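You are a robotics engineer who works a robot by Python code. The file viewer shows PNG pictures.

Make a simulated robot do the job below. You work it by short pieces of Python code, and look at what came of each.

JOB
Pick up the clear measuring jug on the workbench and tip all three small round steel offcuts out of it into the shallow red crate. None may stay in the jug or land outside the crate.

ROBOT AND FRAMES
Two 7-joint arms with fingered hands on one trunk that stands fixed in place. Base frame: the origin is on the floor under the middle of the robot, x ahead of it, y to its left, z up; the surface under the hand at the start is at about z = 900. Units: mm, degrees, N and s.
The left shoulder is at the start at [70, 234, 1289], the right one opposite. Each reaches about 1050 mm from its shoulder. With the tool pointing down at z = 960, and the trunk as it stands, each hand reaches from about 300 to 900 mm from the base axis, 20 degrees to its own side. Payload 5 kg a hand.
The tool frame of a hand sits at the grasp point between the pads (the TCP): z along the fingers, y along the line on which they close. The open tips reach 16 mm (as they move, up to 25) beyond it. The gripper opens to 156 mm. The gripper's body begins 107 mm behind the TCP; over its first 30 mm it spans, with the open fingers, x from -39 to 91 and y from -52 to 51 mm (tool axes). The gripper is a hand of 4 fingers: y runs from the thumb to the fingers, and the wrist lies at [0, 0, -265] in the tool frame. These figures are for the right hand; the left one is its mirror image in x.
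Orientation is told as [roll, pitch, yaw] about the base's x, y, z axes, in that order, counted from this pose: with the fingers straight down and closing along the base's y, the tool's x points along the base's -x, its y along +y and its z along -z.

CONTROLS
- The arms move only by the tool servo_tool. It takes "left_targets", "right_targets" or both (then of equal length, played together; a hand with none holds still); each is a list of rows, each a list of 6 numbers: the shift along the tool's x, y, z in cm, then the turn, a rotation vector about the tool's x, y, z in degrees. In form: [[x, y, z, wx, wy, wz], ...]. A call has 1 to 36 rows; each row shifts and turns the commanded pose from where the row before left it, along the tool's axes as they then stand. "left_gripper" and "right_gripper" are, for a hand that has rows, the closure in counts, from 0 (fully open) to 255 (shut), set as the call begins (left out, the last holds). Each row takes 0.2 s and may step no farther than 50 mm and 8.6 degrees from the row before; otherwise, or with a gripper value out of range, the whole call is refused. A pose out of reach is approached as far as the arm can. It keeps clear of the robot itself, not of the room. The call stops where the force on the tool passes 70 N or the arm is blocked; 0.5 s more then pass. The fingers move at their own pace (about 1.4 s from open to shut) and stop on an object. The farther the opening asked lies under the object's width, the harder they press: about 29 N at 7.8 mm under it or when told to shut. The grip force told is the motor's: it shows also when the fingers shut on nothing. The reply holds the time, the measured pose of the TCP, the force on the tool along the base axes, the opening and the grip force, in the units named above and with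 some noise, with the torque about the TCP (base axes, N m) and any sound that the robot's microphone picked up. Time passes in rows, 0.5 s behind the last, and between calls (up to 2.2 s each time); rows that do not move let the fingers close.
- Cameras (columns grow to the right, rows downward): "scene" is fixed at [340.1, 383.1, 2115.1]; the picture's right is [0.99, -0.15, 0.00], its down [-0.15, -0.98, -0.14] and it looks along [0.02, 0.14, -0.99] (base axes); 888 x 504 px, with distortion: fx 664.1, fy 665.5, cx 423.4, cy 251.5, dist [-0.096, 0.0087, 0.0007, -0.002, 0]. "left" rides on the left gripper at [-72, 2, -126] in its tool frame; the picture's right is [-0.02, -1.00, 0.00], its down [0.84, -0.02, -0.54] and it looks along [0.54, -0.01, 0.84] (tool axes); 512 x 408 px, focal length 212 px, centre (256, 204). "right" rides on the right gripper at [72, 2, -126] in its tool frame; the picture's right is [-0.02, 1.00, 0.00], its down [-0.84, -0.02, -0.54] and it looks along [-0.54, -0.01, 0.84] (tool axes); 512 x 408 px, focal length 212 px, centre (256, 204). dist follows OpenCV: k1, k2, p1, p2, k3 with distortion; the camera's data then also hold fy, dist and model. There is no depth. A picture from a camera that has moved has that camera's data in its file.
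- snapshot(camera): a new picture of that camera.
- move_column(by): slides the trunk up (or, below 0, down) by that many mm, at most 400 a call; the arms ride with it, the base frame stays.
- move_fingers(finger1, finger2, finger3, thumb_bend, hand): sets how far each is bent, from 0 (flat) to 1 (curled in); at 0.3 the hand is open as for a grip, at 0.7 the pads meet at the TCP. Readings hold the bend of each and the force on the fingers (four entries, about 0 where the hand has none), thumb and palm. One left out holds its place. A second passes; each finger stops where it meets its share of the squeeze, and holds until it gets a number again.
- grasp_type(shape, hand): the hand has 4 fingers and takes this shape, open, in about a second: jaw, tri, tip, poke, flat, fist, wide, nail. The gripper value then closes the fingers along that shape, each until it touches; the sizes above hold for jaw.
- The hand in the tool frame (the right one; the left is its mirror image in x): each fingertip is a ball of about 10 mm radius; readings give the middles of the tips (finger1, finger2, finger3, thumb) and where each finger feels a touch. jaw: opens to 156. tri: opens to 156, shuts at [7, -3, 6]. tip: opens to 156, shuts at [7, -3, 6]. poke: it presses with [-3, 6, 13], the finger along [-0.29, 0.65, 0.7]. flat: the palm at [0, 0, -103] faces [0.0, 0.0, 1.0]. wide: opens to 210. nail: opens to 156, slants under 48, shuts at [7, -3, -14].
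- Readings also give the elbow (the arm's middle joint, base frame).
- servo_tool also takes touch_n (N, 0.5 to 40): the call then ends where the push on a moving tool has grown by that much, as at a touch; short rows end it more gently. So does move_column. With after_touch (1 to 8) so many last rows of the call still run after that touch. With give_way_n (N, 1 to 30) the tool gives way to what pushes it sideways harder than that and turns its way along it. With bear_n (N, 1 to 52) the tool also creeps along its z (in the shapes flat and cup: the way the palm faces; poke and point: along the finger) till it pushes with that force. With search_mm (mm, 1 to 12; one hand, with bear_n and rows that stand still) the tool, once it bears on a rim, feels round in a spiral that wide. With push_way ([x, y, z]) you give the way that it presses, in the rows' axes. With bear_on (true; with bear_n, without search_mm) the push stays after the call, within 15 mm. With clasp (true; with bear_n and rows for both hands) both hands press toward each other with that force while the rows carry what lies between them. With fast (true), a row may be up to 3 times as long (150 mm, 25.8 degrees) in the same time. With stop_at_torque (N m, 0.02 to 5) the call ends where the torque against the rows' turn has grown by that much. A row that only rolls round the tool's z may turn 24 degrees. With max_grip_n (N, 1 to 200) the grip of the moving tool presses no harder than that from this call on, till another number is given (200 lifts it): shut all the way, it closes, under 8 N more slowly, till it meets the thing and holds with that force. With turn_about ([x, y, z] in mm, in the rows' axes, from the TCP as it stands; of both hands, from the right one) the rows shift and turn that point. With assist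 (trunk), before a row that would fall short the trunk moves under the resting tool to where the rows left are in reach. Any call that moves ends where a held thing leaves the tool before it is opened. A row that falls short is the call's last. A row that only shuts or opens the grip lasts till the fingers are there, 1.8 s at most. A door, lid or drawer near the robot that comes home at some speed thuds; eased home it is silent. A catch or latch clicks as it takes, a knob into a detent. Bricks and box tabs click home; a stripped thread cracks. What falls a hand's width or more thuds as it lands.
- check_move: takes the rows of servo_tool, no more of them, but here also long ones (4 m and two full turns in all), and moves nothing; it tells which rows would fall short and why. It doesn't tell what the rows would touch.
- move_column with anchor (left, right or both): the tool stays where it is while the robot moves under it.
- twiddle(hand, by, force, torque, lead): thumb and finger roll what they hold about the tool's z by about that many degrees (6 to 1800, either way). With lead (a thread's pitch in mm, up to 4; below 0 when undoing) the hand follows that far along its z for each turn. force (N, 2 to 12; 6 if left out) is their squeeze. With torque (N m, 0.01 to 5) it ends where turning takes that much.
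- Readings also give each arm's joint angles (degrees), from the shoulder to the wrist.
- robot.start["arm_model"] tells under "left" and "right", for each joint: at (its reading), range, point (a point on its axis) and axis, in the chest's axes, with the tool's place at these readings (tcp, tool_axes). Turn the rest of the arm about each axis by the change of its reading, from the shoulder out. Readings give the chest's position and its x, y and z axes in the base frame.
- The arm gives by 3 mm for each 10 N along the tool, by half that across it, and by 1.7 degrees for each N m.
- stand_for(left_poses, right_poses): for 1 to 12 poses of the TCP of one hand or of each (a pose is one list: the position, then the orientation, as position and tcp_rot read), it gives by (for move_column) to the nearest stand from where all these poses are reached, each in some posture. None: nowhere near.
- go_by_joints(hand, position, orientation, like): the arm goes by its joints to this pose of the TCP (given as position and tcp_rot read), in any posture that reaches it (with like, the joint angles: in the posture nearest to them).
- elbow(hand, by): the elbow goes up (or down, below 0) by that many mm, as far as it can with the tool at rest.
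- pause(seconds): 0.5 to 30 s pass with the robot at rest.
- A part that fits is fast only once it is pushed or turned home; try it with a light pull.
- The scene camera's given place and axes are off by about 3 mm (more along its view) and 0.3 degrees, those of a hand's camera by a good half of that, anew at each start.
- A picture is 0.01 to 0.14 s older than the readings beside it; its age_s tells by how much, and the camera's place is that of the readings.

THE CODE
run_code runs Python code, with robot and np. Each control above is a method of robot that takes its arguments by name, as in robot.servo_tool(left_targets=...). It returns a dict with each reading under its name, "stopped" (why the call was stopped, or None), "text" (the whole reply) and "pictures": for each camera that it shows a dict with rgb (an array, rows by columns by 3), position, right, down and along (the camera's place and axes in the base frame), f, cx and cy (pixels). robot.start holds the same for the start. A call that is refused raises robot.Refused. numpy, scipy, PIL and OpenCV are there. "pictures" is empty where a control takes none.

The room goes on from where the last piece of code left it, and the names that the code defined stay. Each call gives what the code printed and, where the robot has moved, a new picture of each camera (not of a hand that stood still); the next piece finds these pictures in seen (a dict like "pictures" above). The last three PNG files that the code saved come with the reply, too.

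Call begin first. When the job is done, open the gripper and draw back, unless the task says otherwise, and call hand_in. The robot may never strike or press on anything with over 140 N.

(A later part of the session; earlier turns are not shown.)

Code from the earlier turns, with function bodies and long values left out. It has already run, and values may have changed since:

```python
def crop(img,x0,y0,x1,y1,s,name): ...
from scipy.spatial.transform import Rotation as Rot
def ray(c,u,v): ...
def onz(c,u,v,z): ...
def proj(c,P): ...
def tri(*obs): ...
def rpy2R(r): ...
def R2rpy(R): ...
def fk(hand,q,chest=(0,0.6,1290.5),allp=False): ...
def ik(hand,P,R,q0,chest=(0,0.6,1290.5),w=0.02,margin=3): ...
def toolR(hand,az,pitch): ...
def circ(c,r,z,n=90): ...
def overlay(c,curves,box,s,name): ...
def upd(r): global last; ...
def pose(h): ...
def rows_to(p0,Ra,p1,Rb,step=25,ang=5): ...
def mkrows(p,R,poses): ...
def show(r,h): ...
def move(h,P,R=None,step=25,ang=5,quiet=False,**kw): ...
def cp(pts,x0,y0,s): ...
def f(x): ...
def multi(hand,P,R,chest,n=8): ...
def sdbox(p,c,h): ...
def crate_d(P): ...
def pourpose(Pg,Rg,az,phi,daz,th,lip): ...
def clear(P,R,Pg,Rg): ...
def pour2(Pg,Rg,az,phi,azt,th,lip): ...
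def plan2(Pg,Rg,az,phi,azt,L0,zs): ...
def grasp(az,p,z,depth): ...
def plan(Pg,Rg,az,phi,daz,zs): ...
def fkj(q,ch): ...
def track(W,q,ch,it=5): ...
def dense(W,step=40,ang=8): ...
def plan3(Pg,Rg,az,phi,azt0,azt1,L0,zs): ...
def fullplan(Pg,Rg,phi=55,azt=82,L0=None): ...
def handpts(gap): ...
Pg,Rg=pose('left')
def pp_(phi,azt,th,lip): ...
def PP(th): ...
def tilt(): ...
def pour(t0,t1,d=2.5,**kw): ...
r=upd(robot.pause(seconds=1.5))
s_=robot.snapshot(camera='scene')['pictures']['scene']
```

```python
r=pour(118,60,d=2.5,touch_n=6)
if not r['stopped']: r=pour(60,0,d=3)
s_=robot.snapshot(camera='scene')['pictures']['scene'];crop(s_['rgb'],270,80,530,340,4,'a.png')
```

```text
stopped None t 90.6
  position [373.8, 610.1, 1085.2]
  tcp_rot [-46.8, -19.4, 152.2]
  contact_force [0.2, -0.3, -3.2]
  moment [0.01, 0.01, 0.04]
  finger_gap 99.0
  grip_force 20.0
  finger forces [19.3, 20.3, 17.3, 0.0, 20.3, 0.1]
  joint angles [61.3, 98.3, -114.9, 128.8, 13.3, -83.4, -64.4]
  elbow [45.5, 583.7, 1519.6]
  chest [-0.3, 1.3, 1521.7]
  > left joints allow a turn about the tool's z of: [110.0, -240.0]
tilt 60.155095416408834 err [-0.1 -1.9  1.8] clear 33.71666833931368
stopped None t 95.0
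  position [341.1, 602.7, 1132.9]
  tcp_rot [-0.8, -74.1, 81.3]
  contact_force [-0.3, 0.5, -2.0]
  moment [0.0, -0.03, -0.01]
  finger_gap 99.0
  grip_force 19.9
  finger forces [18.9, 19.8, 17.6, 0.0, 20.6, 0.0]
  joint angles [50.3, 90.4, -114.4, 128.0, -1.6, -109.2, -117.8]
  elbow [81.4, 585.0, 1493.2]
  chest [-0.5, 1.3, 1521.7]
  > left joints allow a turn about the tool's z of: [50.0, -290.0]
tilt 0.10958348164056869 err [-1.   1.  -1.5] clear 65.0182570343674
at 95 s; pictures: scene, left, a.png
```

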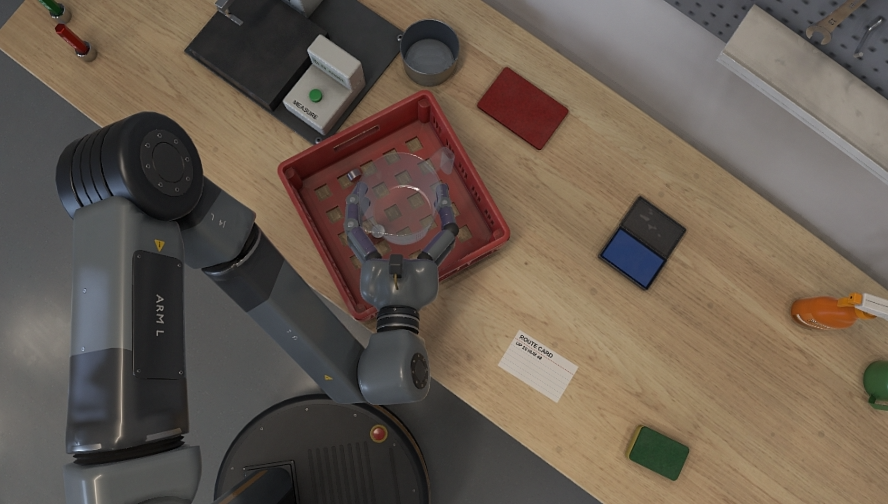

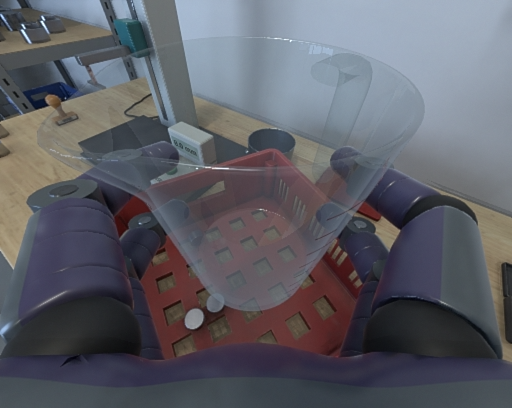

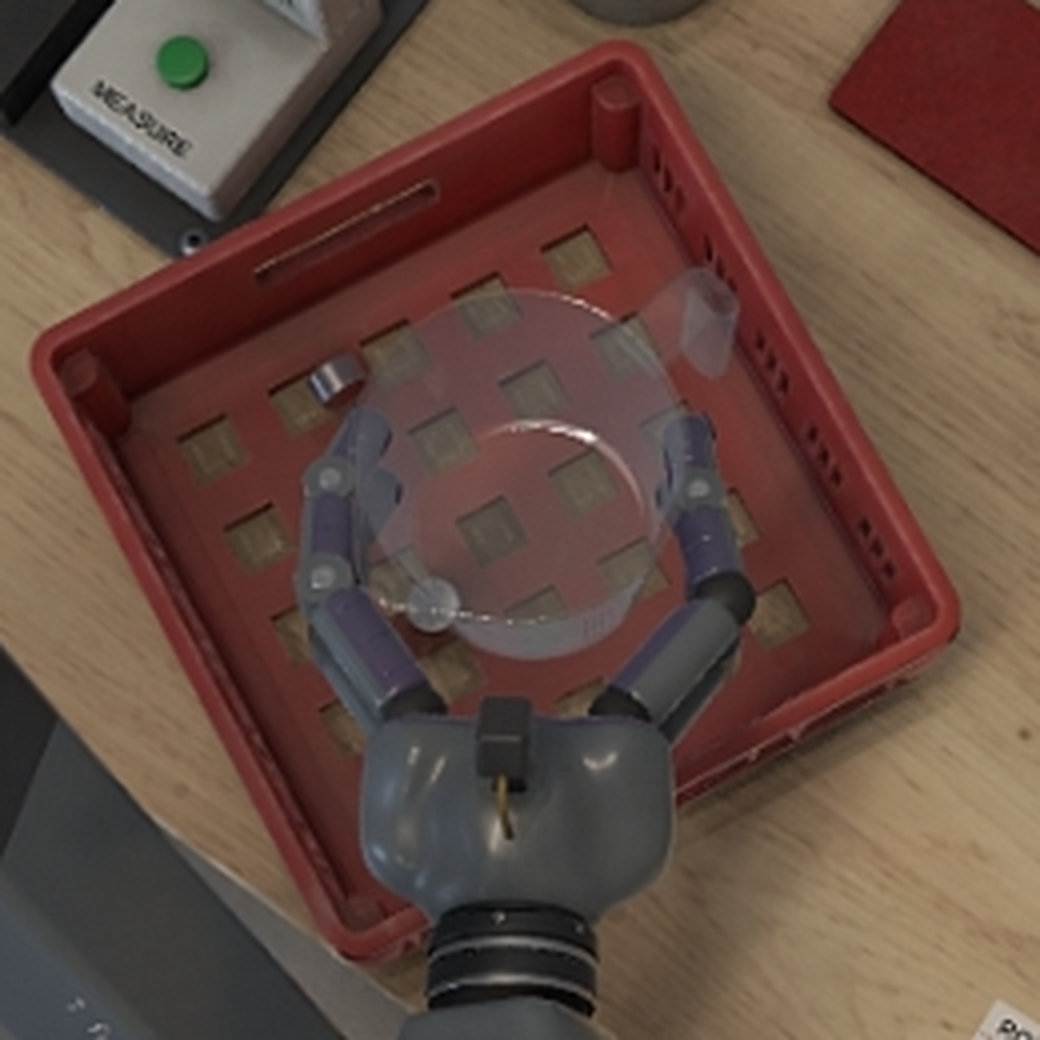

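```python
Rup=Rot.from_euler('z',-8,degrees=True).as_matrix()@Rg
p0,Ra=pose('left')
t=robot.check_move(left_targets=mkrows(p0,Ra,[(Pg+[5,-5,165],Rup),(Pg+[3,-3,30],Rg),(Pg,Rg),(Pg+[0,-120,10],Rg)]))['text'];print(t)
if 'every row' in t:
    r=move('left',Pg+[5,-5,165],Rup,step=18,ang=2,quiet=True)
    r=move('left',Pg+[2,-2,20],Rg,step=12,ang=2)
s_=robot.snapshot(camera='scene')['pictures']['scene'];crop(s_['rgb'],270,80,660,370,3,'a.png')
```

```text
every row is in reach
left fingertips at the last pose, as now bent (base frame): [[530.0, 394.0, 998.0], [530.0, 382.0, 955.0], [647.0, 381.0, 955.0], [648.0, 393.0, 997.0]]
stopped None t 101.7
  position [592.3, 501.7, 989.4]
  tcp_rot [-0.4, -74.5, 90.2]
  contact_force [-1.1, 0.0, -1.9]
  moment [0.0, 0.04, -0.02]
  finger_gap 98.9
  grip_force 20.8
  finger forces [18.9, 19.7, 17.5, 0.0, 20.4, 0.1]
  joint angles [52.9, 36.8, -106.0, 68.5, 24.0, -106.6, -121.9]
  elbow [300.8, 418.9, 1332.0]
  chest [1.7, 0.1, 1520.0]
  > left joints allow a turn about the tool's z of: [60.0, -320.0]
at 102 s; pictures: scene, left, a.png
```

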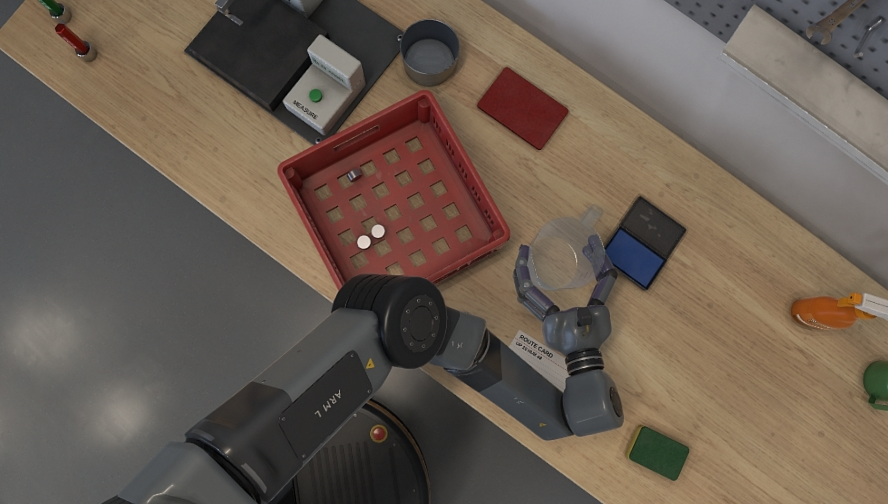

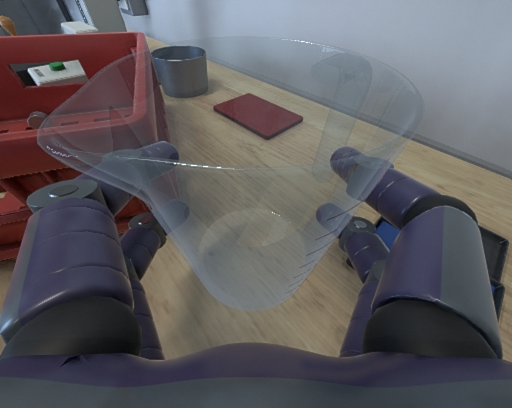

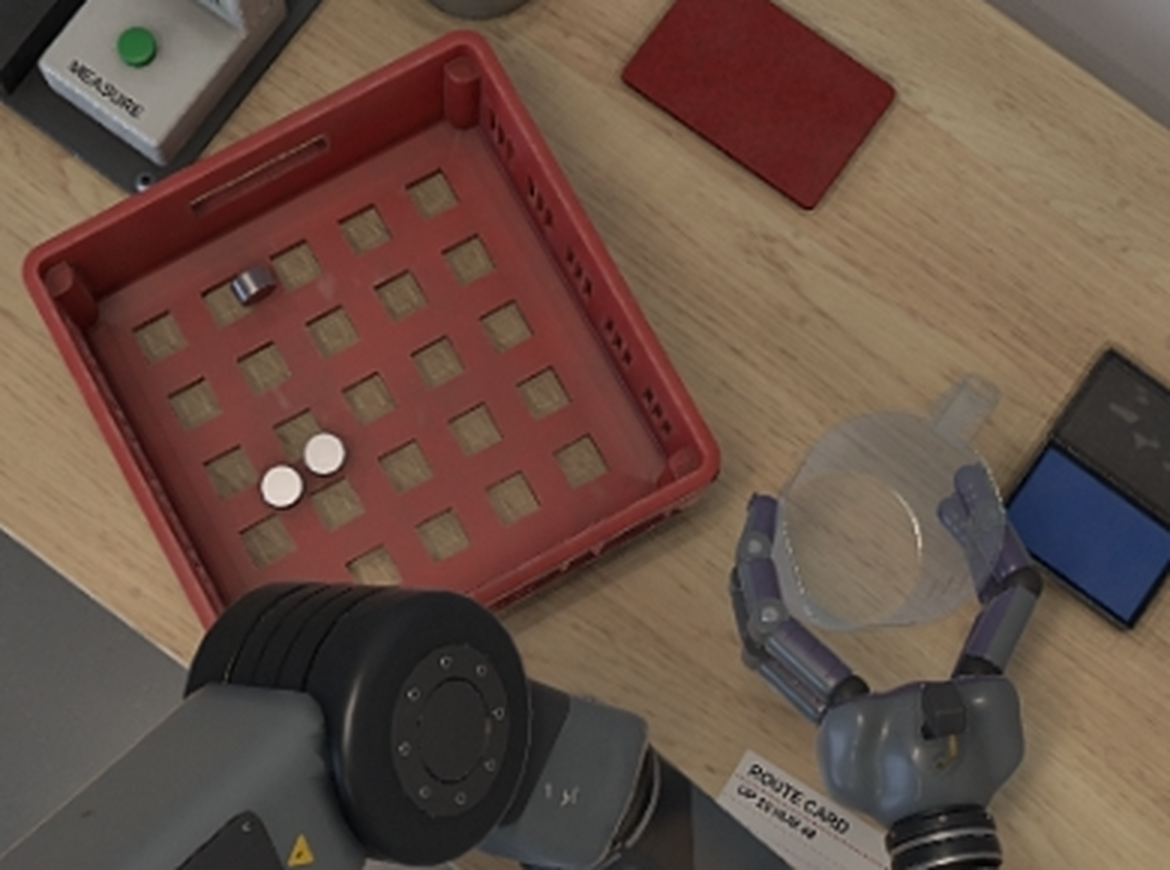

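```python
r=move('left',Pg+[0.5,-0.5,-5],Rg,step=2,touch_n=3)
r=upd(robot.pause(seconds=1));show(r,'left');print(Pg)
```

```text
stopped stopped in row 13 (left hand): the force on the tool changed by as much as was asked; the commanded pose now lies on the row's line, as far along as the tool got t 104.8
  position [593.7, 502.9, 969.1]
  tcp_rot [0.2, -73.8, 89.7]
  contact_force [0.9, -0.5, -0.5]
  moment [0.05, 0.03, -0.02]
  finger_gap 98.9
  grip_force 20.0
  finger forces [18.6, 19.8, 17.4, 0.0, 20.6, 0.0]
  joint angles [51.5, 34.6, -106.2, 64.3, 24.3, -104.2, -121.7]
  elbow [303.2, 409.1, 1319.5]
  chest [1.6, 0.3, 1520.0]
  > left joints allow a turn about the tool's z of: [60.0, -320.0]
  > stopped in row 13 (left hand): the force on the tool changed by as much as was asked; the commanded pose now lies on the row's line, as far along as the tool got
stopped None t 105.8
  position [593.4, 502.6, 969.1]
  tcp_rot [0.3, -74.1, 89.6]
  contact_force [-0.9, 1.0, -0.7]
  moment [0.02, 0.06, 0.02]
  finger_gap 98.9
  grip_force 20.1
  finger forces [18.7, 19.8, 17.3, 0.0, 20.6, 0.0]
  joint angles [51.5, 34.6, -106.2, 64.3, 24.4, -104.2, -121.7]
  elbow [303.2, 409.1, 1319.5]
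  chest [1.4, 0.1, 1520.0]
[591.6 503.  968.4]
at 106 s; pictures: scene, left
```

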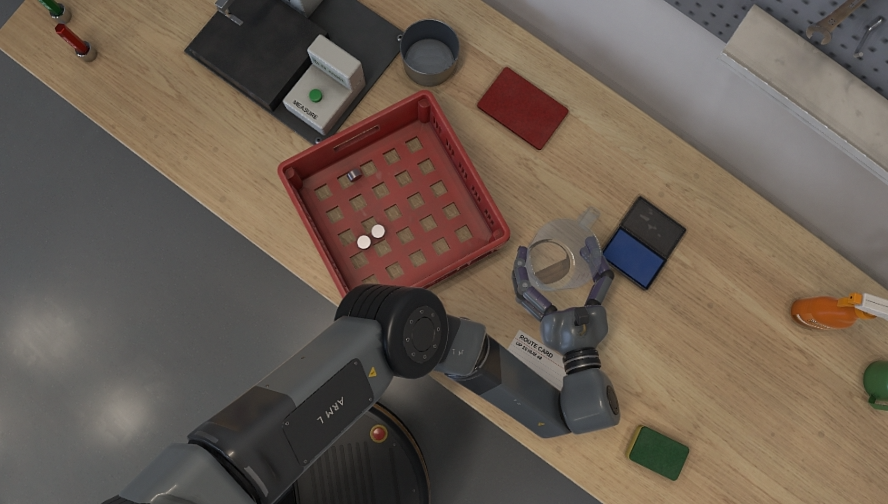

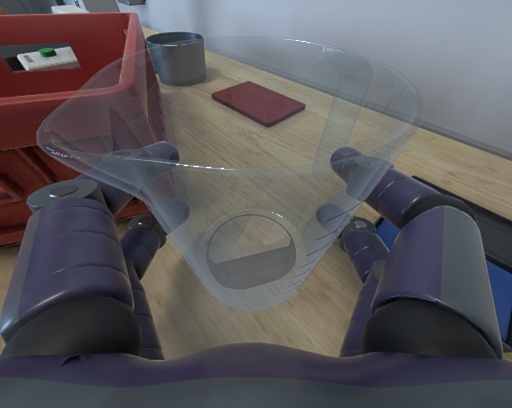

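```python
r=upd(robot.servo_tool(left_targets=[[0]*6]*4,left_gripper=66));print(r['left_finger_gap'],r['left_finger forces'])
r=upd(robot.servo_tool(left_targets=[[0]*6]*4,left_gripper=30));print(r['left_finger_gap'],r['left_finger forces'])
p0,Ra=pose('left')
r=move('left',p0+[0,-120,3],Rg,step=8,touch_n=4)
if not r['stopped']:
    r=move('left',[610,350,1150],toolR('left',80,28),step=20,ang=3,left_gripper=0)
s_=robot.snapshot(camera='scene')['pictures']['scene'];crop(s_['rgb'],270,80,660,370,3,'a.png')
```

```text
112.7 [0.0, 0.0, 0.1, 0.1, 0.1, 0.0]
135.2 [0.1, 0.0, 0.0, 0.1, 0.1, 0.0]
stopped None t 114.8
  position [592.5, 379.8, 971.8]
  tcp_rot [-1.4, -74.0, 91.3]
  contact_force [0.0, -0.4, -0.1]
  moment [0.01, -0.01, -0.01]
  finger_gap 135.2
  grip_force 0.0
  finger forces [0.0, 0.0, 0.1, 0.0, 0.0, 0.0]
  joint angles [50.1, 23.7, -103.8, 62.3, 25.4, -113.3, -119.5]
  elbow [321.2, 345.0, 1297.5]
  chest [1.5, -0.0, 1520.0]
  > left joints allow a turn about the tool's z of: [60.0, -320.0]
stopped None t 117.2
  position [609.5, 351.9, 1149.7]
  tcp_rot [0.1, -61.8, 80.0]
  contact_force [-0.1, 0.0, 0.6]
  moment [0.0, -0.02, -0.02]
  finger_gap 154.9
  grip_force 0.1
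  finger forces [0.0, 0.0, 0.0, 0.0, 0.0, 0.0]
  joint angles [80.8, 41.5, -116.4, 104.1, 43.2, -115.3, -120.2]
  elbow [347.1, 443.5, 1459.1]
  chest [0.1, -0.7, 1516.6]
  > left joints allow a turn about the tool's z of: [60.0, -290.0]
at 117 s; pictures: scene, left, a.png
```

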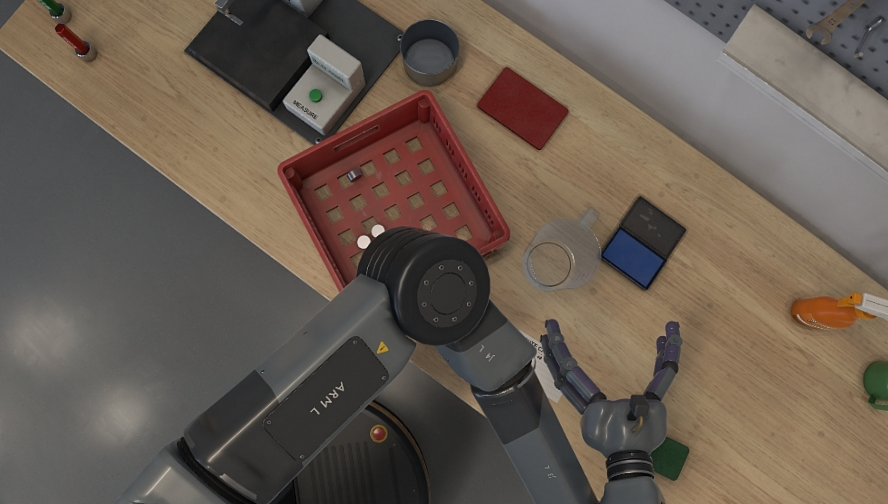

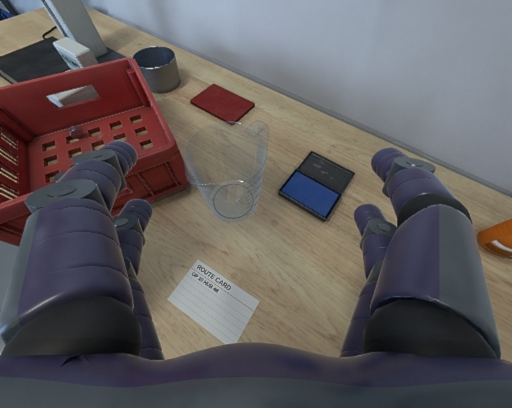

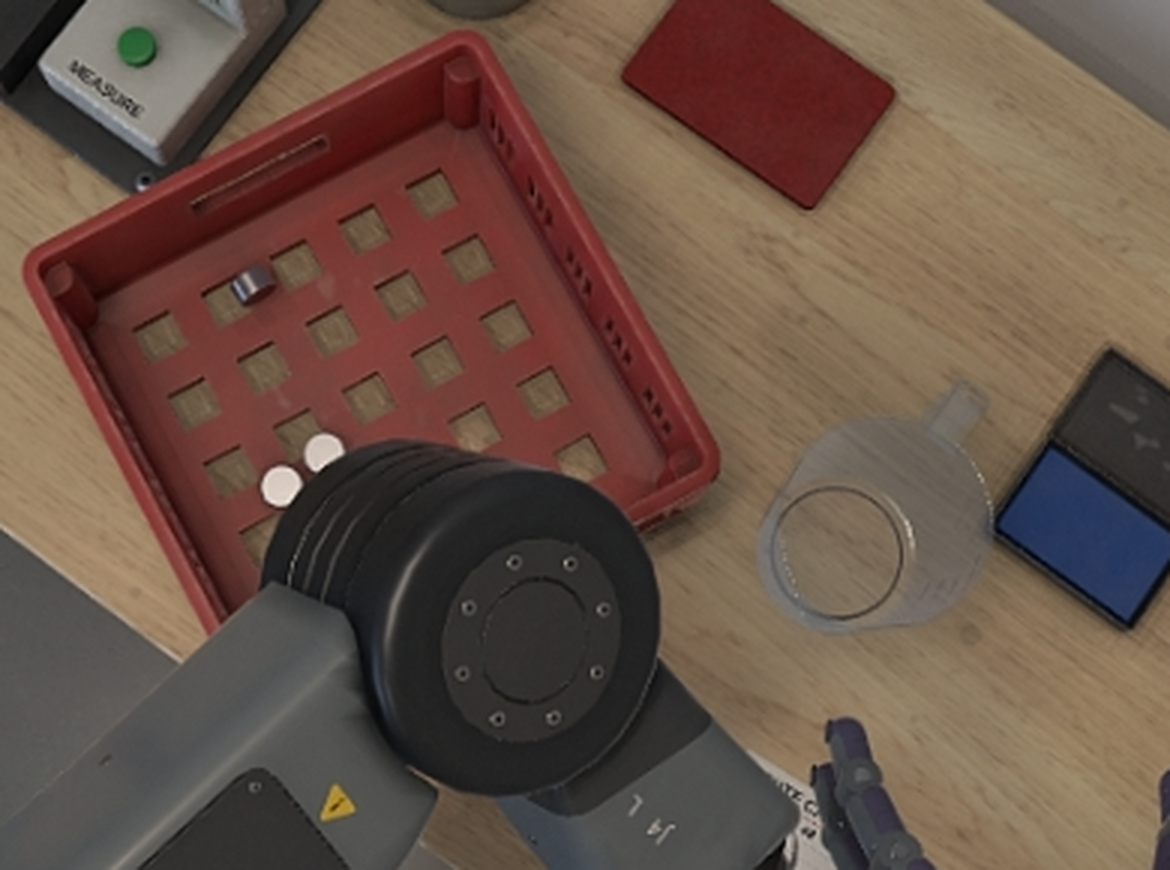

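Request:
hand_in()

```text
Handed in.
```

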